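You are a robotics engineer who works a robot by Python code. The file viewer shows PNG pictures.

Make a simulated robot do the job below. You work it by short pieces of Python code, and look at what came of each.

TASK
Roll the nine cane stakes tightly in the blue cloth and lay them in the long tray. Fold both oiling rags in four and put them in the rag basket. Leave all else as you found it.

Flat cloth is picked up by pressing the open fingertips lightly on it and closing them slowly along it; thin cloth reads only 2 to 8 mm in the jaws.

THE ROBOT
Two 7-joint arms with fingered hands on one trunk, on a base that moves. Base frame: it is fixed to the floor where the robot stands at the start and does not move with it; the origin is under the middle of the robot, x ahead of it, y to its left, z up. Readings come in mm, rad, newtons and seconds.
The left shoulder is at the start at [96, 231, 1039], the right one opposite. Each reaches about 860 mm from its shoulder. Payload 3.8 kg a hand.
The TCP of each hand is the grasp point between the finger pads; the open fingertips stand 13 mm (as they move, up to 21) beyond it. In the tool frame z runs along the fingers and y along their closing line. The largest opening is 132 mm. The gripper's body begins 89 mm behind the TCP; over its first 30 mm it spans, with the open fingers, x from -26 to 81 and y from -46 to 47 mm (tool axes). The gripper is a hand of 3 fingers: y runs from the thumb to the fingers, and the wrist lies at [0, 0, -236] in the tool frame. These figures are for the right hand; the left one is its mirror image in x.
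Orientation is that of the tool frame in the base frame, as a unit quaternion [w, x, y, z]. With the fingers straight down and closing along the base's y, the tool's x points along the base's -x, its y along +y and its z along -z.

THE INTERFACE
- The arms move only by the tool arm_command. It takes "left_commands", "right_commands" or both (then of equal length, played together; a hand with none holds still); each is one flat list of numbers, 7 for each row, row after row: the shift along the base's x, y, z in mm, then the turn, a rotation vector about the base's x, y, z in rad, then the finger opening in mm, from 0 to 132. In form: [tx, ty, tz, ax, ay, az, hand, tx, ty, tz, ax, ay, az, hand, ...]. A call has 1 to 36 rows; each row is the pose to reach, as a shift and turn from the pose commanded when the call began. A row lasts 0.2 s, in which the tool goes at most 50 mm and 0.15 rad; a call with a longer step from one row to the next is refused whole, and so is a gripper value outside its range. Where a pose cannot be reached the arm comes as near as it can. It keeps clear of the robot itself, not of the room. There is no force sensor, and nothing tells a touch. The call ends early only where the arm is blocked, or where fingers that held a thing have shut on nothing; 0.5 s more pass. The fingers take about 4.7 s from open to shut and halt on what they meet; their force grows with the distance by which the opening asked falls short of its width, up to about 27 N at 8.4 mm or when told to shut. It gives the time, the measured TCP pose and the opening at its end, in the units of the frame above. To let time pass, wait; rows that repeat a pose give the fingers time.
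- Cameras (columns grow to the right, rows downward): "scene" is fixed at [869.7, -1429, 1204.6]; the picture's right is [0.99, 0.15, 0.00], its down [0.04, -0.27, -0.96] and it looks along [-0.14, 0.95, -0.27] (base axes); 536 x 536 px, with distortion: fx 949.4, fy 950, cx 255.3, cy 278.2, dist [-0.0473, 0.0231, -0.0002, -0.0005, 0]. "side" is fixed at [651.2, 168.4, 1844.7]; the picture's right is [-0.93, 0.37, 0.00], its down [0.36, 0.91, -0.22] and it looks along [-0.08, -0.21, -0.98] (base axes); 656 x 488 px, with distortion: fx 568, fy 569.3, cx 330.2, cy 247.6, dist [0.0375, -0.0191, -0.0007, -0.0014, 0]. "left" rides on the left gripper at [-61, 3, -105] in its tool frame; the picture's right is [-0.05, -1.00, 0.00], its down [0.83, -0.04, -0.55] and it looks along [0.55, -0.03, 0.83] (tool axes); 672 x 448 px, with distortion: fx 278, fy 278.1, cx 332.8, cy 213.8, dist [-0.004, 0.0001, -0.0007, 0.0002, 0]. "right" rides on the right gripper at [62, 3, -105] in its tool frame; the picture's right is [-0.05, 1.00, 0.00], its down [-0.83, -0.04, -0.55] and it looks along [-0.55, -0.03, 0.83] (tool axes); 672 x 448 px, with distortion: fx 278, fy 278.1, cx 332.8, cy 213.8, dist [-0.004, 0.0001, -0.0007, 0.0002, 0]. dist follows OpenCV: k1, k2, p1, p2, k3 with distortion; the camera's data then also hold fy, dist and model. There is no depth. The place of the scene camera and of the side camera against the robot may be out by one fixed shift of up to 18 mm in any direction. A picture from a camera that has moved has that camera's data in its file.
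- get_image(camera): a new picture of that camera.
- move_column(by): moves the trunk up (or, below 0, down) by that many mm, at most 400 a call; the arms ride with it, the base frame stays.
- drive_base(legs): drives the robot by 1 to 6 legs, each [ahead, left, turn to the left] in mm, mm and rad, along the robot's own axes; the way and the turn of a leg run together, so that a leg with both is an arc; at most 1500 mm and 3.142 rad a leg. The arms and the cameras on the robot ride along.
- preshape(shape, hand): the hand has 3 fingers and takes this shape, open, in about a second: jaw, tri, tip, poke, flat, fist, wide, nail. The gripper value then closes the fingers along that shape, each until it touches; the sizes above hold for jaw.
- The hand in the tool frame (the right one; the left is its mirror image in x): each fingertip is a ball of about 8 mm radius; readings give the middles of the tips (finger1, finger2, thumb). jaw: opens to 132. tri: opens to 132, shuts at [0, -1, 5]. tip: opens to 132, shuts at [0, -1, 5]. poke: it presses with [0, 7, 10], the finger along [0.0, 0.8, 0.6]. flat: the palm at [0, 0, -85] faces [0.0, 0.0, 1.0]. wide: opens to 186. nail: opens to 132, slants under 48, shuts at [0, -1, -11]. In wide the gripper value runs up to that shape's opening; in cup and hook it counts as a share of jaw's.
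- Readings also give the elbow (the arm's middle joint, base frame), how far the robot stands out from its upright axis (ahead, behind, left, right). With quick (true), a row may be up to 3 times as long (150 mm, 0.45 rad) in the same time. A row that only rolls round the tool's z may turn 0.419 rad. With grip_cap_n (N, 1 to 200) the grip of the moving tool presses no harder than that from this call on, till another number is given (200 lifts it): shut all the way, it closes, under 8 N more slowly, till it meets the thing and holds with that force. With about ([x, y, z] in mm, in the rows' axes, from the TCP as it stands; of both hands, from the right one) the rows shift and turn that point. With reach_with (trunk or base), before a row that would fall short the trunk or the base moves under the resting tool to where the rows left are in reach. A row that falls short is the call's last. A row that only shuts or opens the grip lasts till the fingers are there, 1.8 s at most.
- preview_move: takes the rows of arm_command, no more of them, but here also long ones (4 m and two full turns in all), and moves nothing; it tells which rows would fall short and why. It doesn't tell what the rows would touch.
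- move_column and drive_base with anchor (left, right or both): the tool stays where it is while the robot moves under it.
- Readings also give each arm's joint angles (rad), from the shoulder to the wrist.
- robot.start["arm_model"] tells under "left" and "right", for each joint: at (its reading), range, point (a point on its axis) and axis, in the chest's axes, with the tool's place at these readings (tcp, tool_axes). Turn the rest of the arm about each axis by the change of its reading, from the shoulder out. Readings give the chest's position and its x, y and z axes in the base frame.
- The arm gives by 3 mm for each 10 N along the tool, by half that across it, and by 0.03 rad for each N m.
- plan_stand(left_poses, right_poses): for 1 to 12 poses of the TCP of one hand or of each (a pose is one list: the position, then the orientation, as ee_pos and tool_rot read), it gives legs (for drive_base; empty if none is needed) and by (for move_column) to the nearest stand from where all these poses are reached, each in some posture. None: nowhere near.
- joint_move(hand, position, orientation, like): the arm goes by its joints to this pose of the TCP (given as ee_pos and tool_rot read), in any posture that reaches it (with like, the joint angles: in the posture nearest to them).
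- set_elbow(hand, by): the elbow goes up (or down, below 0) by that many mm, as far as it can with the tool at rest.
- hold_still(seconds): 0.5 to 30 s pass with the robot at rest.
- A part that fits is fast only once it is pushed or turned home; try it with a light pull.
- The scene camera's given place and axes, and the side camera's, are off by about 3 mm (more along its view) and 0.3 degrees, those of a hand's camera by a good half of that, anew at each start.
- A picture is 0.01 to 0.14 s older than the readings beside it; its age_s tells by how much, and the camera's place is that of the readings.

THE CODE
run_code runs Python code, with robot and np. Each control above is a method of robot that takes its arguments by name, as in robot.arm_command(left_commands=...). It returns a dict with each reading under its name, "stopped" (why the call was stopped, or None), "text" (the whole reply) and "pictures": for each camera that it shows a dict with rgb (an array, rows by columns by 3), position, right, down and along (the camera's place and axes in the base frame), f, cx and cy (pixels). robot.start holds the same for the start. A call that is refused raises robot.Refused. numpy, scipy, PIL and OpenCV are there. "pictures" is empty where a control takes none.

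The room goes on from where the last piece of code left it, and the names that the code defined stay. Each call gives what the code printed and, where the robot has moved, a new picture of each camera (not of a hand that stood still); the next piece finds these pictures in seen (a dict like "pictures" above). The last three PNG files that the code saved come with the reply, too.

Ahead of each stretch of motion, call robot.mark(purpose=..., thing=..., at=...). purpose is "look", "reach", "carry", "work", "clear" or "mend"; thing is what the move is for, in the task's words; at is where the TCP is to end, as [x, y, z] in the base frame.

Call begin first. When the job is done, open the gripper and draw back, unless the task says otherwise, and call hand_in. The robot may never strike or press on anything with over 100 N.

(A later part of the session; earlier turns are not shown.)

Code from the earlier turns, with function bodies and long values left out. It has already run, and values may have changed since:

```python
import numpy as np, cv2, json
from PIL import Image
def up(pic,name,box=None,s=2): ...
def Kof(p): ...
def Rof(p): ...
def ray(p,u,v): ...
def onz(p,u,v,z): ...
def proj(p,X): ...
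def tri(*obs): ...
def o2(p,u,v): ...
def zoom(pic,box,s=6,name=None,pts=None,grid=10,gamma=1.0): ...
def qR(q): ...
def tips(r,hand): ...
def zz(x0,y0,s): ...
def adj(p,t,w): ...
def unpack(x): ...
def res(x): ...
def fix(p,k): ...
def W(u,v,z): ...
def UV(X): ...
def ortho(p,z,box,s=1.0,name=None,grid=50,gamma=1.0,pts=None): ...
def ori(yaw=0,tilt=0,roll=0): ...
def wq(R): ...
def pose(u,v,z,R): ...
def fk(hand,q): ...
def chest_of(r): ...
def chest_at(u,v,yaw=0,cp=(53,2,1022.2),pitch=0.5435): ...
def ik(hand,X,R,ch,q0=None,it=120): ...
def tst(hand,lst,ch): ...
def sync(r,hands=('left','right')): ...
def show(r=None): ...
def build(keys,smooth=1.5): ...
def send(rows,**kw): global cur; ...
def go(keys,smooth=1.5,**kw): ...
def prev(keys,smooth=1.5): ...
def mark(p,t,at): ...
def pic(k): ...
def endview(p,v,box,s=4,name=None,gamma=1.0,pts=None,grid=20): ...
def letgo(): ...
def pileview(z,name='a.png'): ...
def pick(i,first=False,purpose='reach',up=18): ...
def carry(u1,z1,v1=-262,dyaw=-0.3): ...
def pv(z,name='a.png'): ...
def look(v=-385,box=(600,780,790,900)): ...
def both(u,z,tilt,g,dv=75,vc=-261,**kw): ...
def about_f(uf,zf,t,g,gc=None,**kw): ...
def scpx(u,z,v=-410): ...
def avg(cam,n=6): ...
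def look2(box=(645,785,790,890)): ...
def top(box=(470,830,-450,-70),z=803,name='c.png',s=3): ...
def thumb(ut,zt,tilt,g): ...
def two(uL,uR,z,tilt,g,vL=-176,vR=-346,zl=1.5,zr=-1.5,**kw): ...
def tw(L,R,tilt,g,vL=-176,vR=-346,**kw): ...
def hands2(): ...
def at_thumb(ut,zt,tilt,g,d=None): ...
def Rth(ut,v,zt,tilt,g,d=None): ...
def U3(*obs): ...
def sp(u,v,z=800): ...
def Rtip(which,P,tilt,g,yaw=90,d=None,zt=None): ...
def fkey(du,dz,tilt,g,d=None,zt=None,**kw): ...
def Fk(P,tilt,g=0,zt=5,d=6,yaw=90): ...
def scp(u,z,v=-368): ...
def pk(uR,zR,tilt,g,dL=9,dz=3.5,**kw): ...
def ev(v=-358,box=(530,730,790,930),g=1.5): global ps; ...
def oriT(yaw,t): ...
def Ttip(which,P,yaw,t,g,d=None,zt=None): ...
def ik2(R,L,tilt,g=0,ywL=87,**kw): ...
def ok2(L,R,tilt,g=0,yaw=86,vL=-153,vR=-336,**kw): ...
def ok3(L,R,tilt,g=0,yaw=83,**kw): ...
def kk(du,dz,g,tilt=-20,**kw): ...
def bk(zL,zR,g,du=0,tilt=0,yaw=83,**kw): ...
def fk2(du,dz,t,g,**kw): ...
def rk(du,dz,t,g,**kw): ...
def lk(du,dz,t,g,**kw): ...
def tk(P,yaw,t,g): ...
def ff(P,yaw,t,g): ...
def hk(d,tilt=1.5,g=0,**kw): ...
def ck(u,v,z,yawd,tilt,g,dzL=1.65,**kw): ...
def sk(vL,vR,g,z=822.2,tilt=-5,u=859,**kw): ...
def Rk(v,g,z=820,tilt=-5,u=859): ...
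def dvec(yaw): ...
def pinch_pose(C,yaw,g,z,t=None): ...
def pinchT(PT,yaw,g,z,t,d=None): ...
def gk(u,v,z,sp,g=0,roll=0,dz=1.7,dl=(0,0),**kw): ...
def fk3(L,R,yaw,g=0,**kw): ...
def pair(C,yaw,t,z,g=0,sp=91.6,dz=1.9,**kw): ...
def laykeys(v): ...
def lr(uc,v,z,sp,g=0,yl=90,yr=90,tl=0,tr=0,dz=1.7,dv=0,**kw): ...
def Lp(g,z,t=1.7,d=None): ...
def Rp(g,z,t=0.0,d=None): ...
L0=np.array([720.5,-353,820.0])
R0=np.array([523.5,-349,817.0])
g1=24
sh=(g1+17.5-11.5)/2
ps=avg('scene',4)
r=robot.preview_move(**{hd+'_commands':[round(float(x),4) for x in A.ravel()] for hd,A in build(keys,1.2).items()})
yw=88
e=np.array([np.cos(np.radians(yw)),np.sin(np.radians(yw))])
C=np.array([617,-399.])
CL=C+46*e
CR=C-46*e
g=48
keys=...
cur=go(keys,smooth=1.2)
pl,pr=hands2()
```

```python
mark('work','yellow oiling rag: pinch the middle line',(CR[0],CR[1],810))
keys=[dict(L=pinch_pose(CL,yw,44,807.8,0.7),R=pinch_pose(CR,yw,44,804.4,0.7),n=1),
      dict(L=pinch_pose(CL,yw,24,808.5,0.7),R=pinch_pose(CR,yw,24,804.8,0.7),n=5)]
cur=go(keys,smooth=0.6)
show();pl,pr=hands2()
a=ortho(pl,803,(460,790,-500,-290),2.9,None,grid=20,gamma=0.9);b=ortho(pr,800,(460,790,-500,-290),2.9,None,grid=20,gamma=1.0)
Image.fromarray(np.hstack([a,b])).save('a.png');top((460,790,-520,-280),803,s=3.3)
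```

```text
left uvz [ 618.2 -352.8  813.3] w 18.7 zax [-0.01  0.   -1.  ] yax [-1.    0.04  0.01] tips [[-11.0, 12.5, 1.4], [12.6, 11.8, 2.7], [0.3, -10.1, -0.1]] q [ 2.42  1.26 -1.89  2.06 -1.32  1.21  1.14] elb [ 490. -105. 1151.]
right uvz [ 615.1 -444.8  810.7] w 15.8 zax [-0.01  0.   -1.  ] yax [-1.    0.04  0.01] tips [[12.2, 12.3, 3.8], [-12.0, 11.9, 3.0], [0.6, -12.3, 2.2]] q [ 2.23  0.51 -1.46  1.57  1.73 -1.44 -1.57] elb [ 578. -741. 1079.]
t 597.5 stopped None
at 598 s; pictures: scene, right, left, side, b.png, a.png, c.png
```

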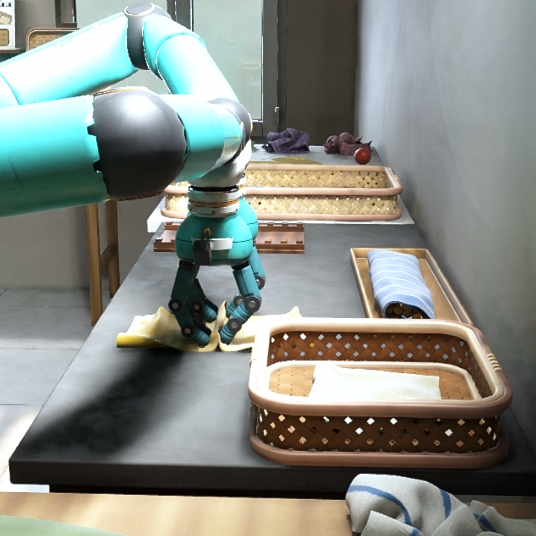

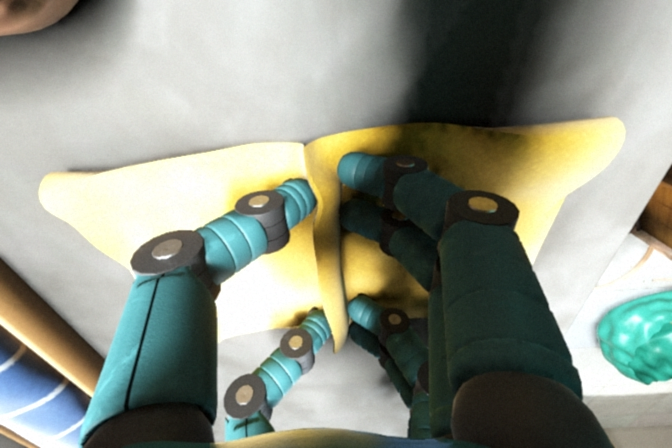

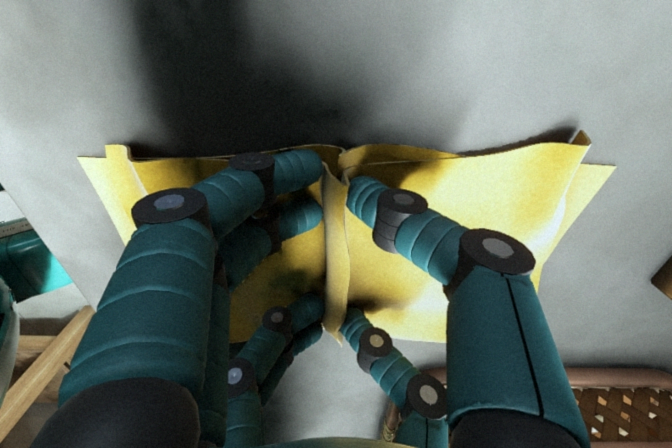

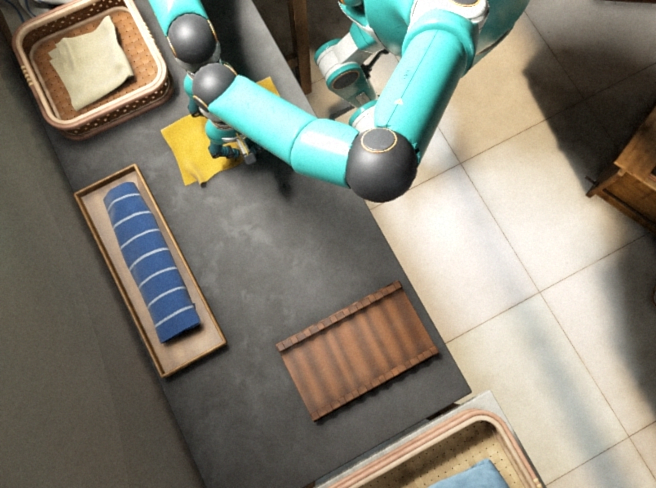

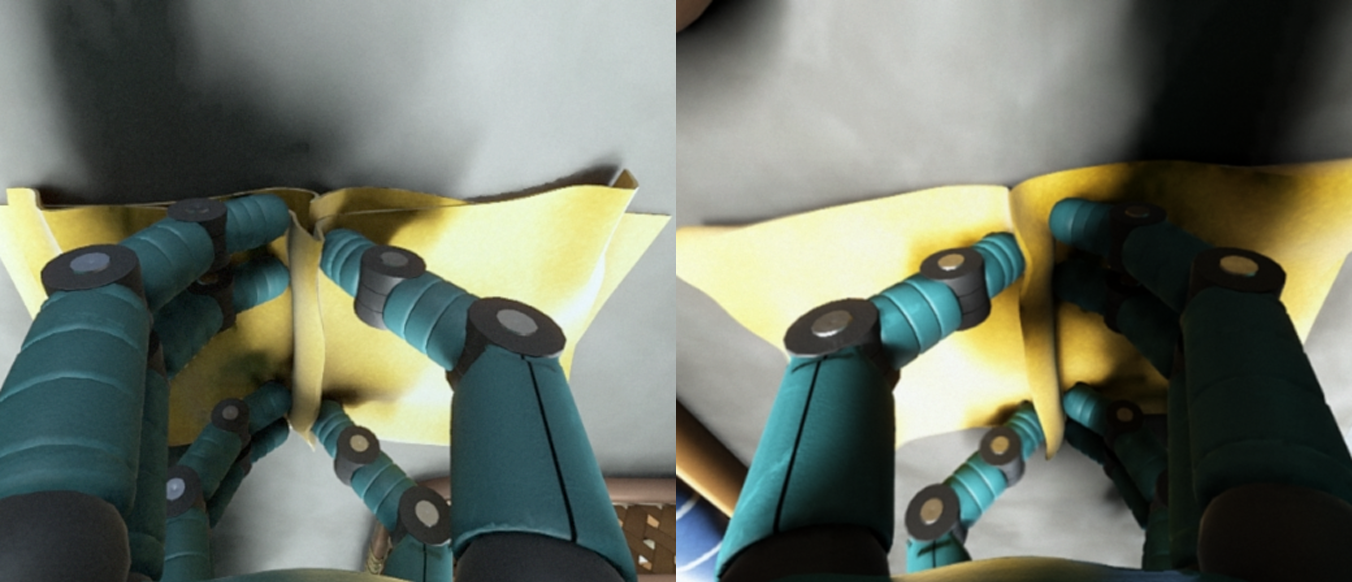

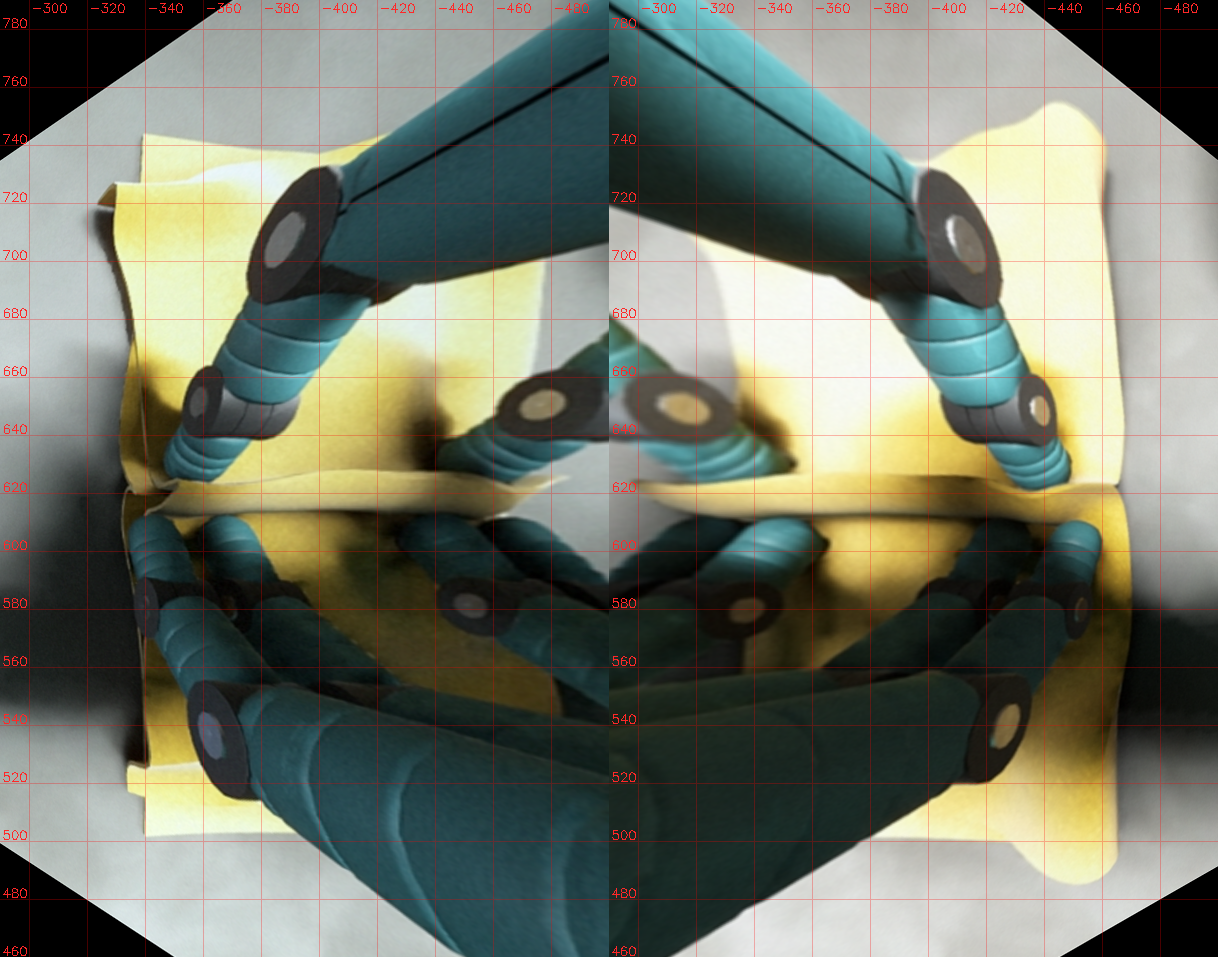

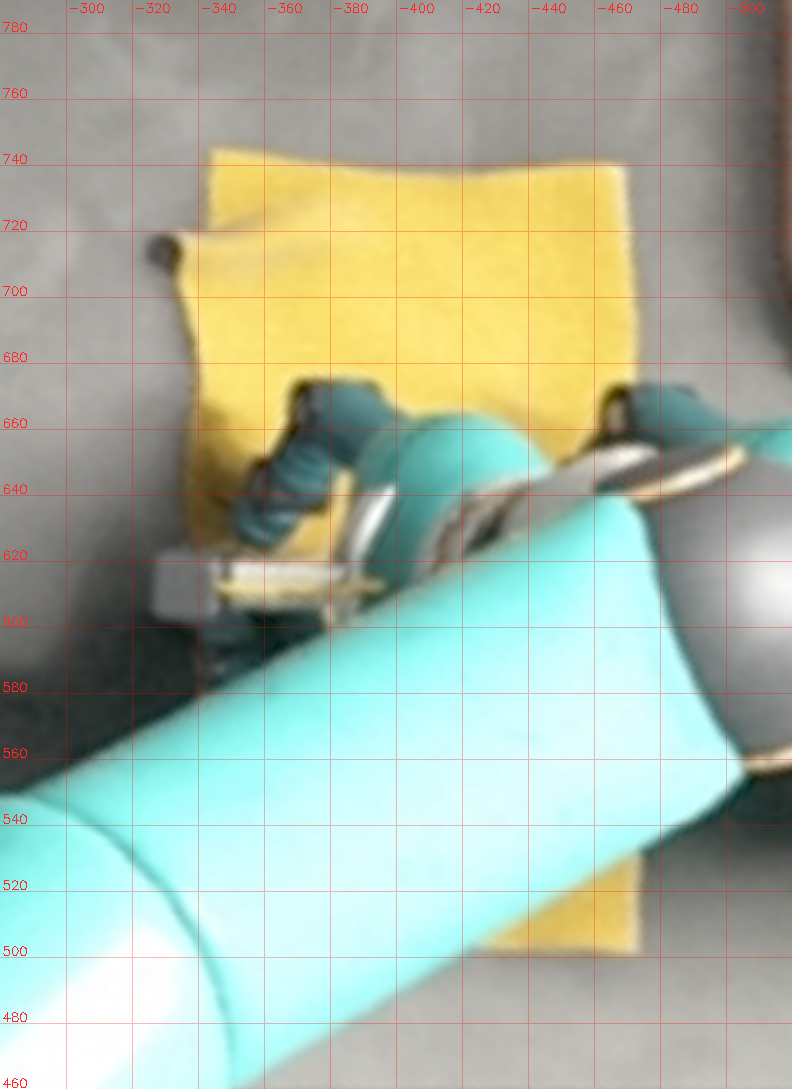

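```python
keys=[dict(L=pinch_pose(CL,yw,10,809.3,0.6),R=pinch_pose(CR,yw,10,805.5,0.6),n=2),
      dict(L=pinch_pose(CL,yw,0,810,0.6),R=pinch_pose(CR,yw,0,806.2,0.6),n=2),
      dict(L=pinch_pose(CL,yw,0,812,0.6),R=pinch_pose(CR,yw,0,808.2,0.6),n=2)]
cur=go(keys,smooth=0.5,grip_cap_n=16)
show()
mark('work','yellow oiling rag: lift the middle so that it folds in four',(CR[0],CR[1],870))
keys=[pair(C,yw,0.6,829,sp=92,n=2),pair(C,yw,0,872,sp=92,n=2.2)]
cur=go(keys,smooth=1)
show();pl,pr=hands2();ps=avg('scene',3);endview(ps,-460,(480,760,780,920),4.5,'a.png',grid=10,gamma=1.3)
```

```text
left uvz [ 618.1 -353.1  816.8] w 7.2 zax [-0.01 -0.   -1.  ] yax [-1.    0.04  0.01] tips [[-12.4, 9.4, 2.5], [11.7, 8.7, 4.1], [0.1, -7.9, 2.2]] q [ 2.43  1.26 -1.89  2.06 -1.31  1.21  1.14] elb [ 488. -104. 1152.]
right uvz [ 615.  -444.7  812.8] w 9.0 zax [-0.01  0.   -1.  ] yax [-1.    0.03  0.01] tips [[11.9, 9.8, 4.0], [-11.5, 9.0, 3.9], [0.0, -7.5, 2.8]] q [ 2.23  0.51 -1.46  1.57  1.74 -1.45 -1.57] elb [ 578. -740. 1080.]
t 600.0 stopped None
left uvz [ 618.  -353.1  874.3] w 7.2 zax [-0. -0. -1.] yax [-1.    0.04  0.  ] tips [[-12.4, 9.4, 2.5], [11.7, 8.7, 4.1], [0.1, -7.9, 2.2]] q [ 2.54  1.3  -1.85  2.04 -1.2   1.32  1.1 ] elb [ 473. -100. 1174.]
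right uvz [ 615.7 -444.5  870. ] w 8.6 zax [-0.  0. -1.] yax [-1.    0.04  0.  ] tips [[11.9, 9.8, 4.0], [-11.5, 9.0, 3.9], [0.0, -7.5, 2.8]] q [ 2.32  0.54 -1.41  1.56  1.82 -1.52 -1.59] elb [ 572. -741. 1112.]
t 601.6 stopped None
at 602 s; pictures: scene, right, left, side, b.png, a.png
```

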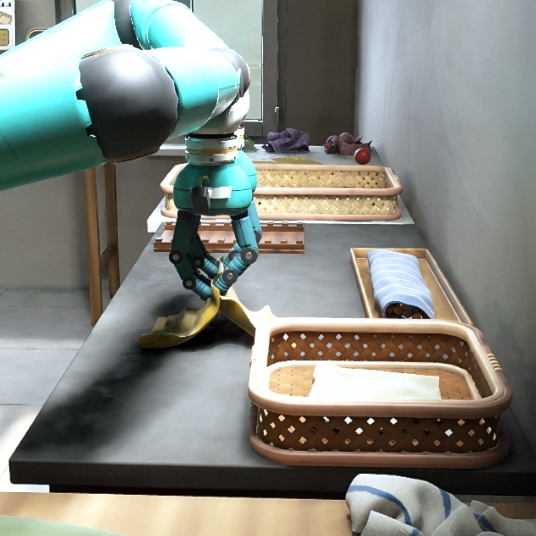

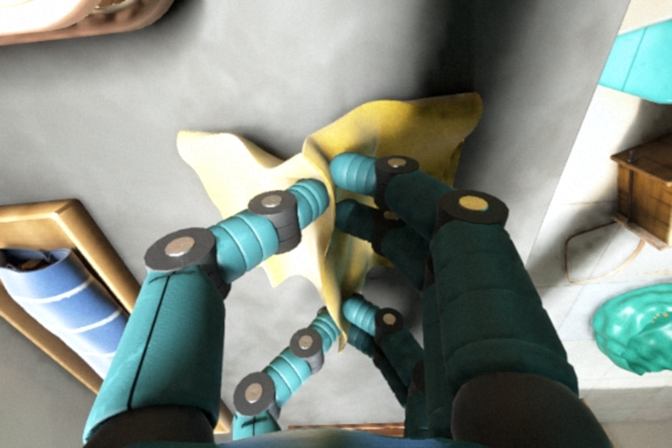

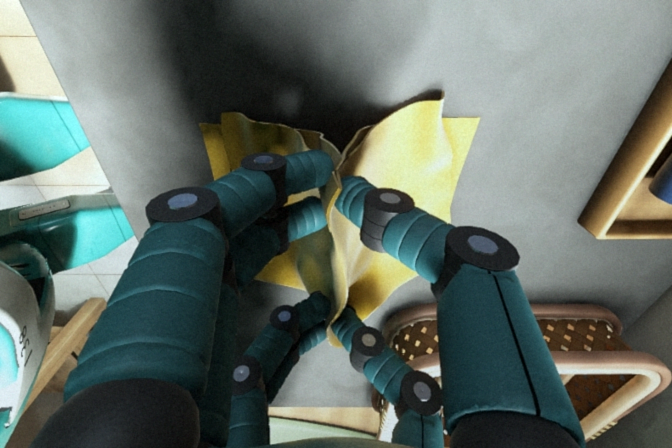

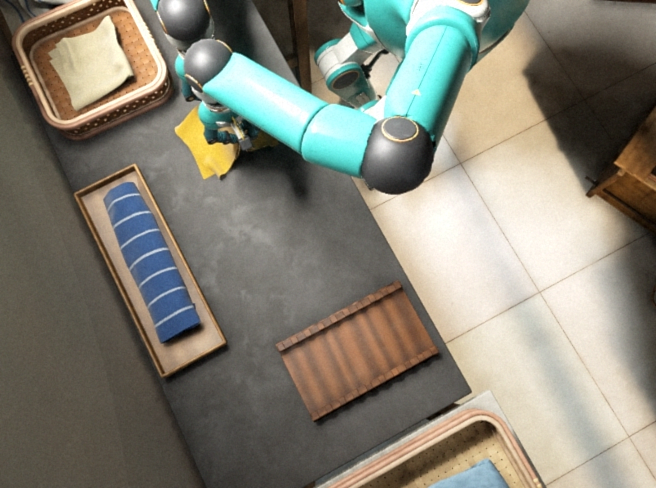

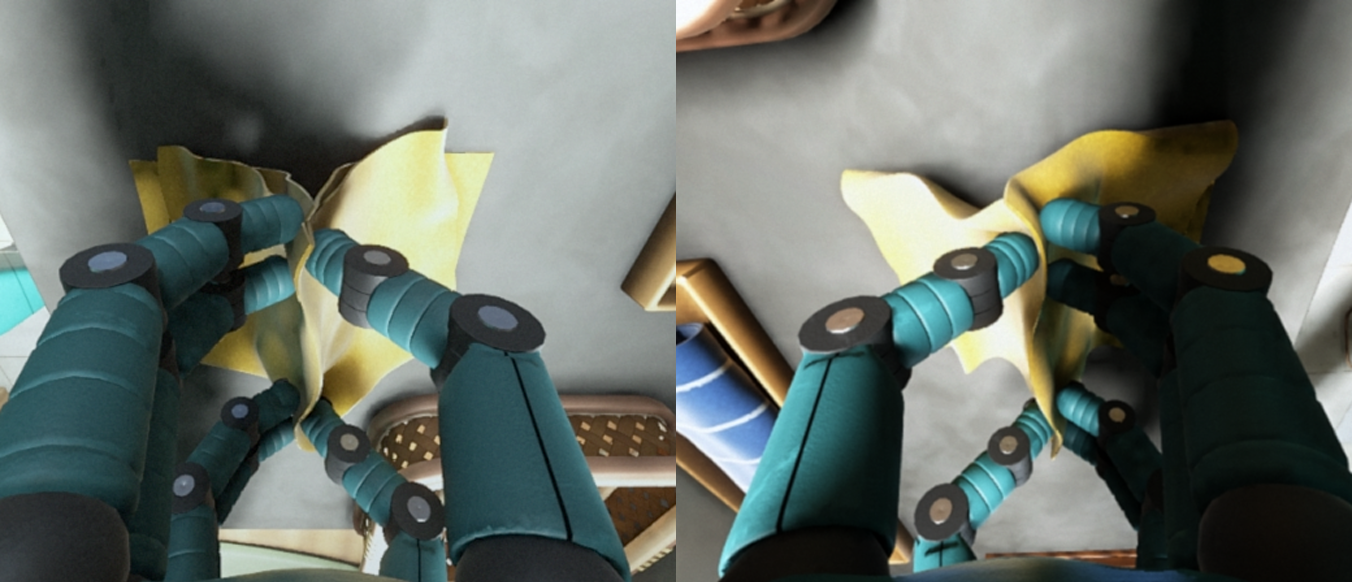

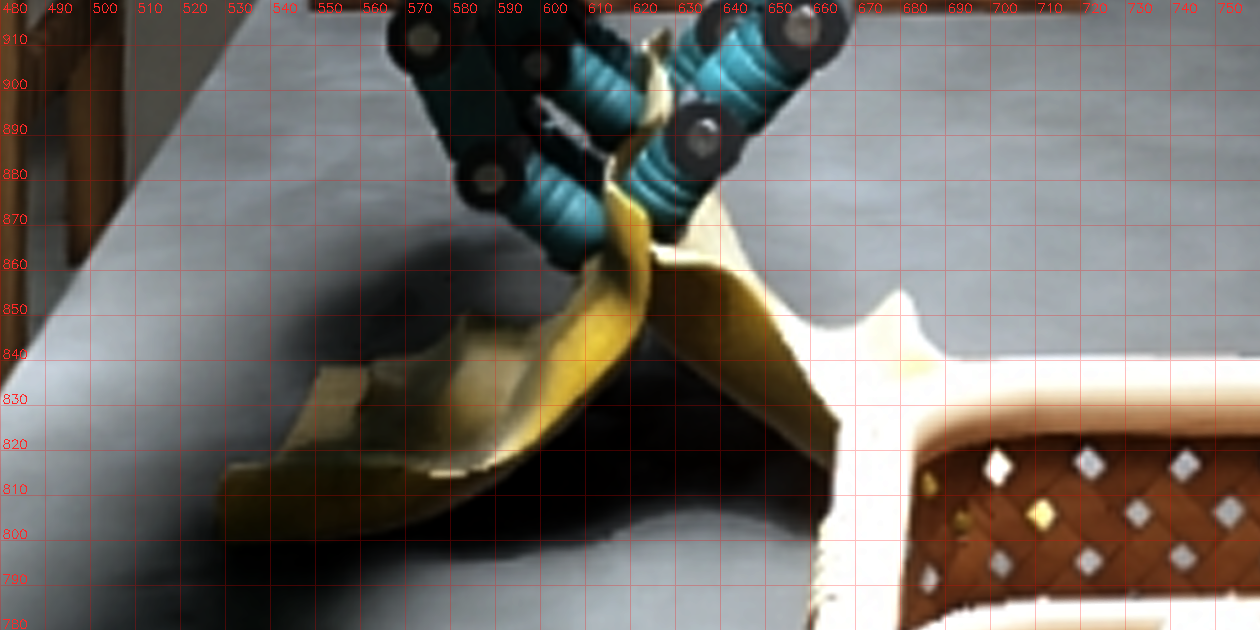

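```python
keys=[pair((619,-400),88,-1,940,sp=92,n=2),pair((650,-425),89,-8,988,sp=92.2,n=1.8),pair((730,-510),90,-18,1008,sp=92.3),pair((815,-600),90,-27,1008,sp=92.3),pair((848,-624),90,-31,1000,sp=92.3,n=1.8)]
r=robot.preview_move(**{hd+'_commands':[round(float(x),4) for x in A.ravel()] for hd,A in build(keys,1.8).items()});print(r['text'][:200])
if 'every row is in reach' in r['text']:
    mark('carry','yellow oiling rag, folded in four, to the rag basket',(848,-670,998))
    cur=go(keys,smooth=1.8)
    show();pl=pic('left');pr=pic('right');ps=pic('scene');p=pic('side')
    Image.fromarray(np.hstack([zoom(pl,(180,30,460,390),2.4,gamma=0.8),zoom(pr,(210,30,490,390),2.4,gamma=0.8)])).save('b.png')
    endview(ps,-680,(700,950,800,1060),4,'a.png',grid=10,gamma=0.9)
```

```text
every row is in reach
left fingertips at the last pose, as now bent (base frame): [[897.0, -473.0, 995.0], [900.0, -497.0, 994.0], [912.0, -483.0, 1004.0]]
right fingertips at the last pose, as now be
left uvz [ 847.9 -577.5 1002.4] w 7.2 zax [ 0.51  0.   -0.86] yax [-0.86  0.   -0.51] tips [[-10.8, 8.0, 2.9], [11.7, 8.7, 4.1], [0.1, -7.9, 2.2]] q [ 2.59  0.49 -1.72  0.99 -1.44  1.29  1.04] elb [ 540. -345. 1185.]
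right uvz [ 848.  -670.   997.9] w 7.9 zax [ 0.51  0.01 -0.86] yax [-0.86 -0.   -0.51] tips [[11.9, 9.8, 4.0], [-12.5, 8.5, 4.3], [0.4, -9.4, 2.0]] q [ 2.34  1.03 -1.4   1.44  1.45 -1.4  -2.19] elb [ 533. -893. 1145.]
t 604.7 stopped None
at 605 s; pictures: scene, right, left, side, b.png, a.png
```

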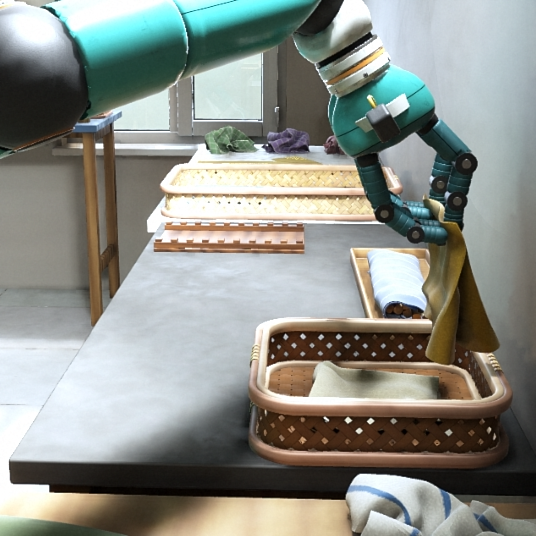

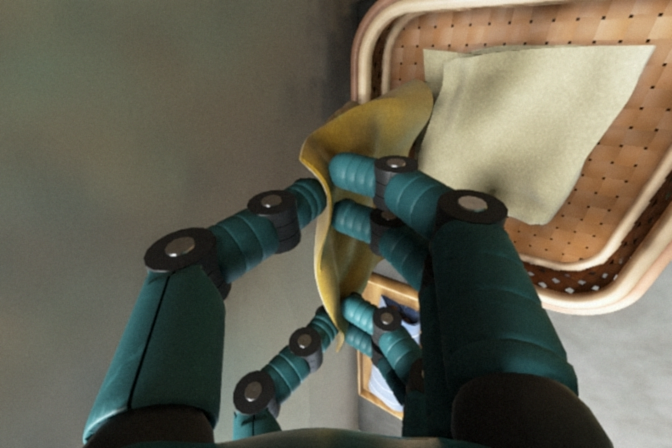

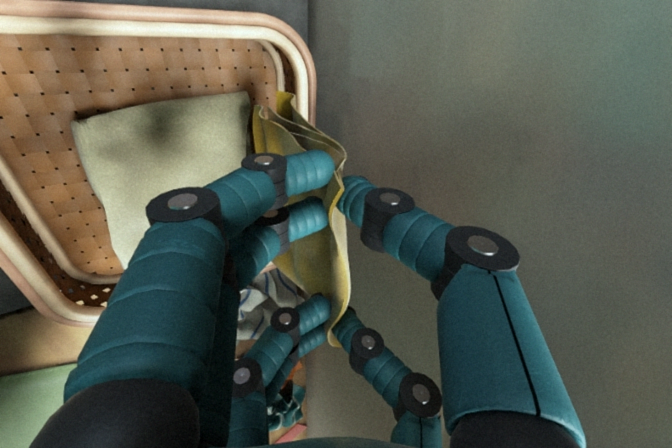

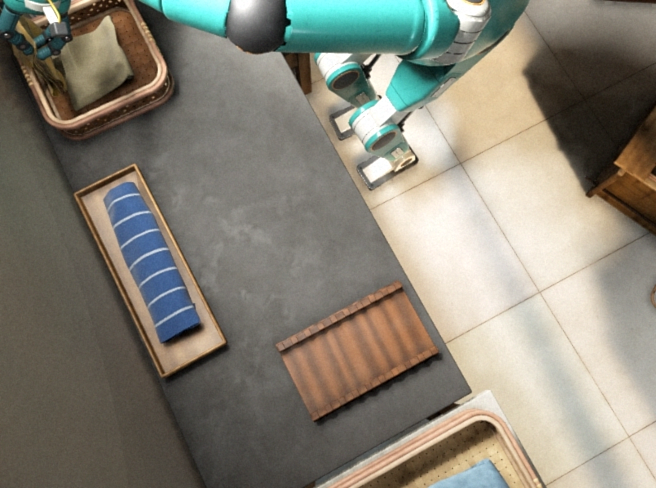

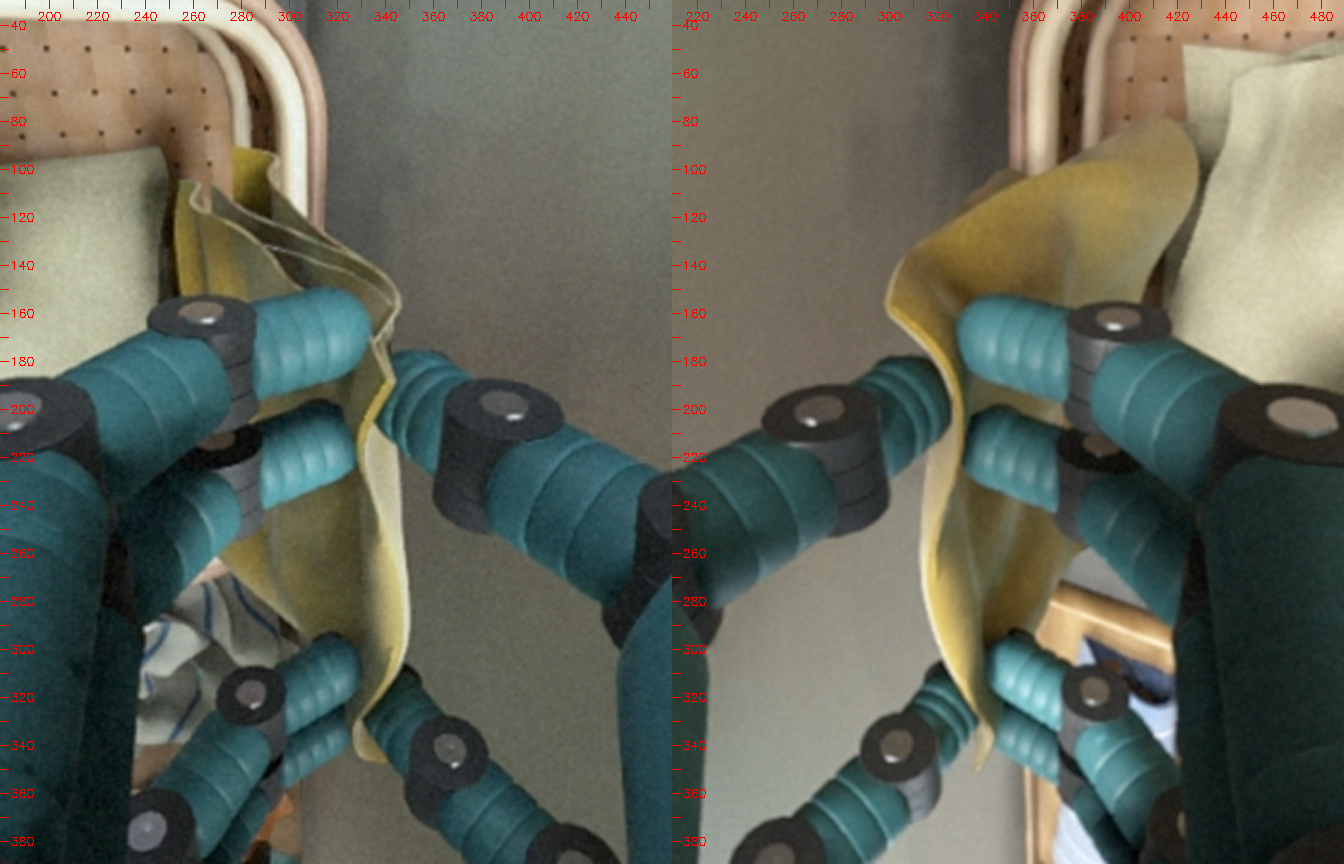

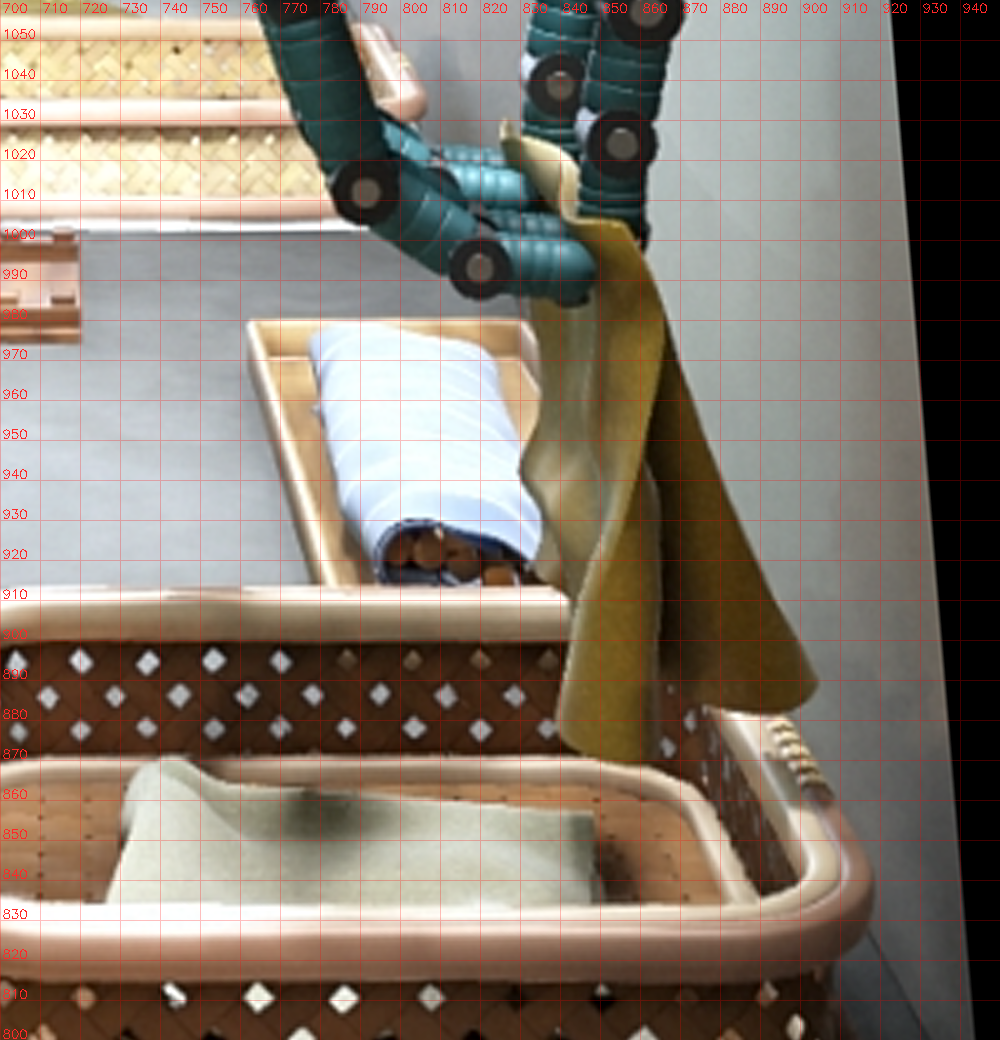

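```python
k1=[pair((874,-638),90,-34,975,sp=92.3,n=1.5),pair((881,-643),90,-35,946,sp=92.3,n=1.5),pair((868,-642),90,-34,932,sp=92.3,n=1.3),
    pair((842,-637),90,-32,924,sp=92.3,n=1.4),pair((812,-633),90,-29,910,sp=92.3,n=1.6),pair((785,-631),90,-25,888,sp=92.3,n=1.8)]
mark('carry','yellow oiling rag into the rag basket',(757,-677,845))
cur=go(k1,smooth=1.3)
show();pl,pr=hands2();ps=avg('scene',3);endview(ps,-690,(670,950,790,980),4.5,'a.png',grid=10,gamma=0.8)
zoom(avg('side',3),(0,0,180,150),5.5,'c.png',gamma=0.55)
```

```text
left uvz [ 784.5 -585.3  890.1] w 7.2 zax [ 0.43  0.   -0.9 ] yax [-0.9   0.   -0.43] tips [[-10.8, 8.0, 2.9], [11.7, 8.7, 4.1], [0.1, -7.9, 2.2]] q [ 2.5   0.55 -1.77  1.35 -1.51  1.2   1.34] elb [ 554. -323. 1161.]
right uvz [ 785.  -677.3  885.9] w 7.9 zax [ 0.42 -0.   -0.91] yax [-0.91  0.   -0.42] tips [[11.9, 9.8, 4.0], [-12.5, 8.5, 4.3], [0.4, -9.4, 2.0]] q [ 2.2   1.14 -1.46  1.76  1.4  -1.32 -1.98] elb [ 525. -930. 1111.]
t 607.9 stopped None
at 608 s; pictures: scene, right, left, side, b.png, a.png, c.png
```

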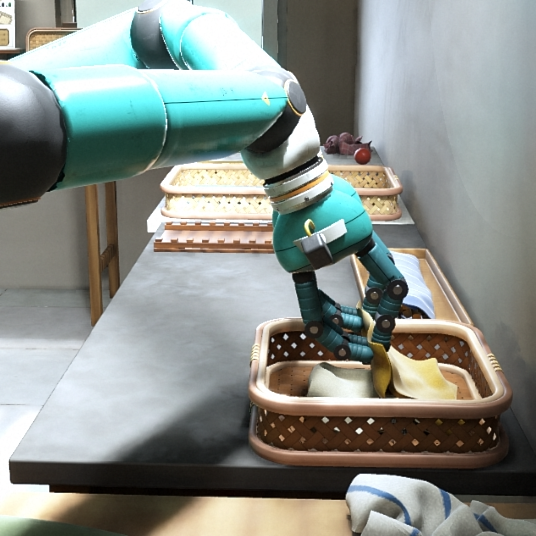

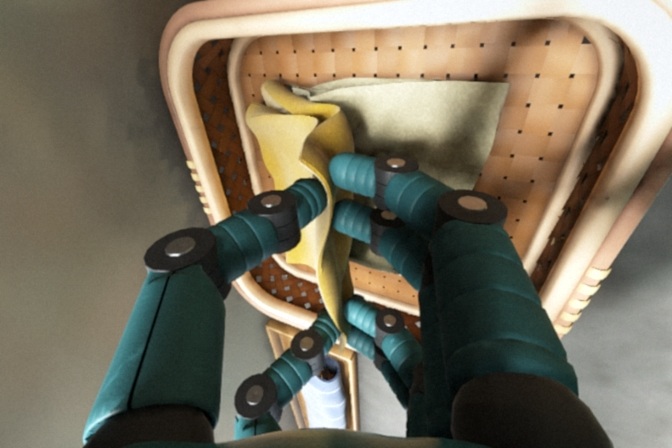

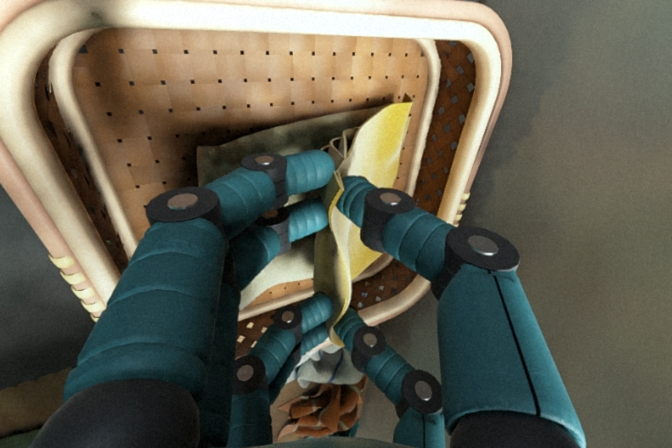

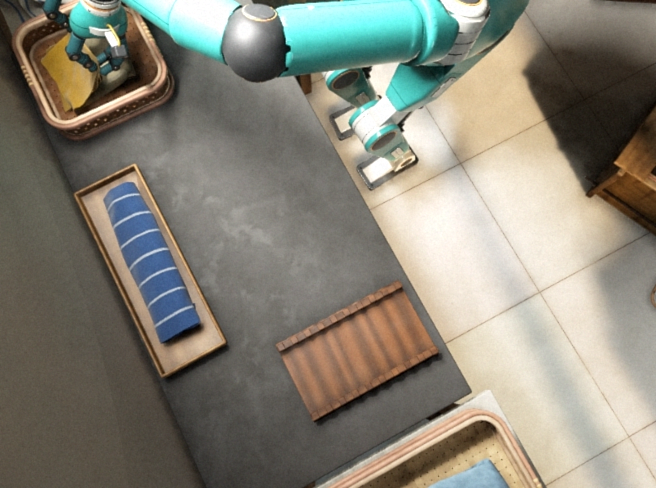

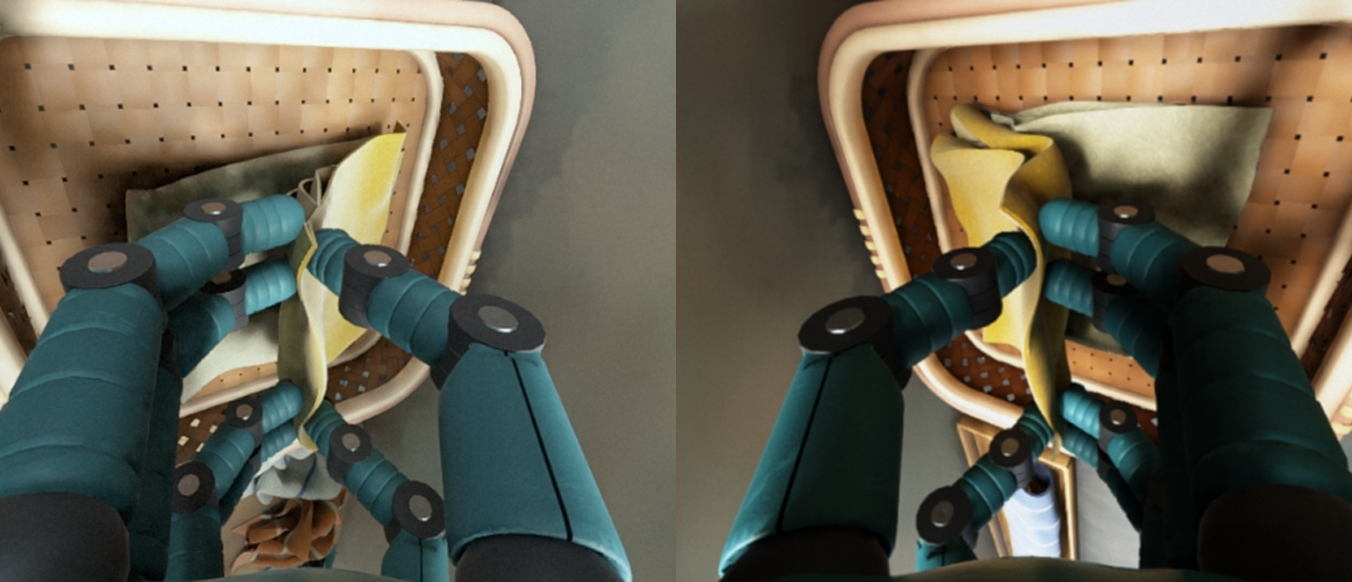

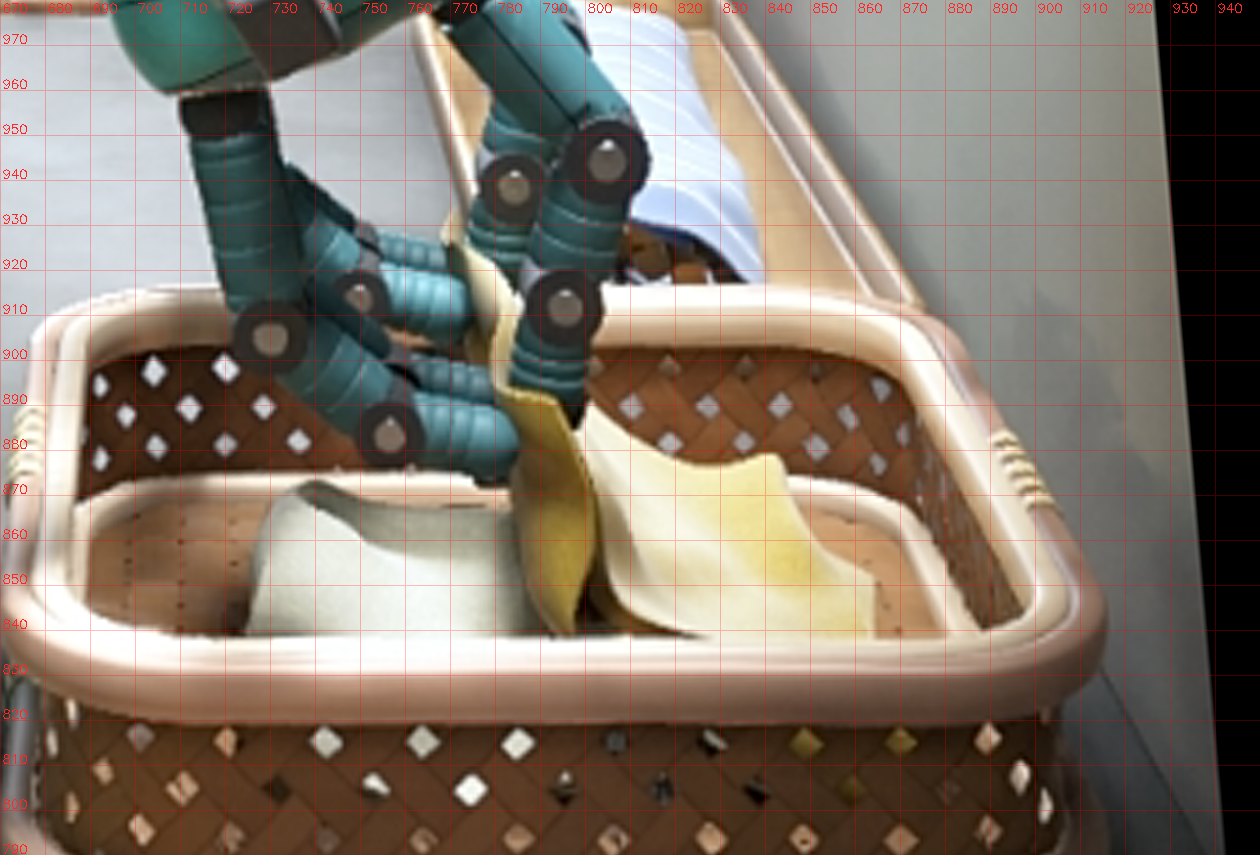

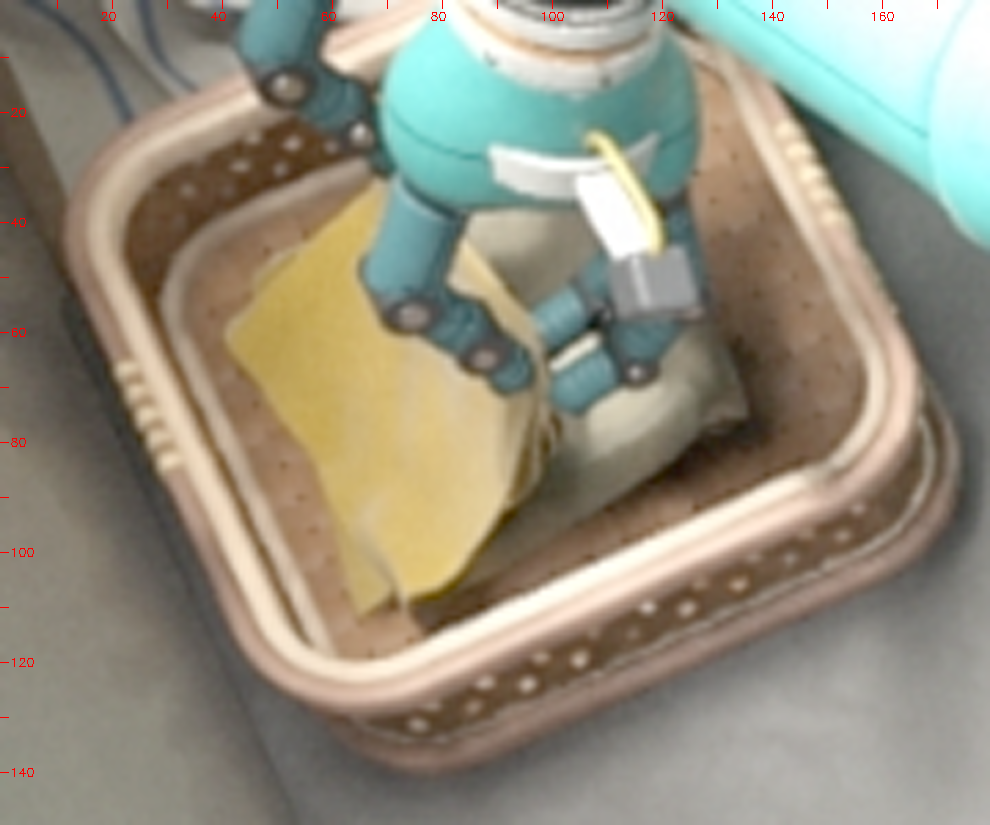

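```python
k3=[pair((762,-632),90,-19,866,sp=92.3,n=1.5),pair((753.5,-633),90,-15,846,sp=92.3,n=2)]
cur=go(k3,smooth=1.2)
show();pl,pr=hands2();ps=avg('scene',3);endview(ps,-690,(670,950,790,980),4.5,'a.png',grid=10,gamma=0.8)
zoom(avg('side',3),(0,0,180,150),5.5,'c.png',gamma=0.55)
```

```text
left uvz [ 753.3 -587.   848.2] w 7.2 zax [ 0.26 -0.   -0.96] yax [-0.96  0.   -0.26] tips [[-12.0, 9.6, 2.4], [11.7, 8.7, 4.1], [0.1, -7.9, 2.2]] q [ 2.44  0.53 -1.76  1.33 -1.38  1.22  1.28] elb [ 562. -324. 1140.]
right uvz [ 753.3 -679.1  844.1] w 7.6 zax [ 0.25  0.   -0.97] yax [-0.97 -0.   -0.25] tips [[11.9, 9.8, 4.0], [-12.5, 8.5, 4.3], [0.4, -9.4, 2.0]] q [ 2.14  1.12 -1.46  1.74  1.52 -1.36 -2.02] elb [ 529. -929. 1095.]
t 609.5 stopped None
at 609 s; pictures: scene, right, left, side, b.png, a.png, c.png
```

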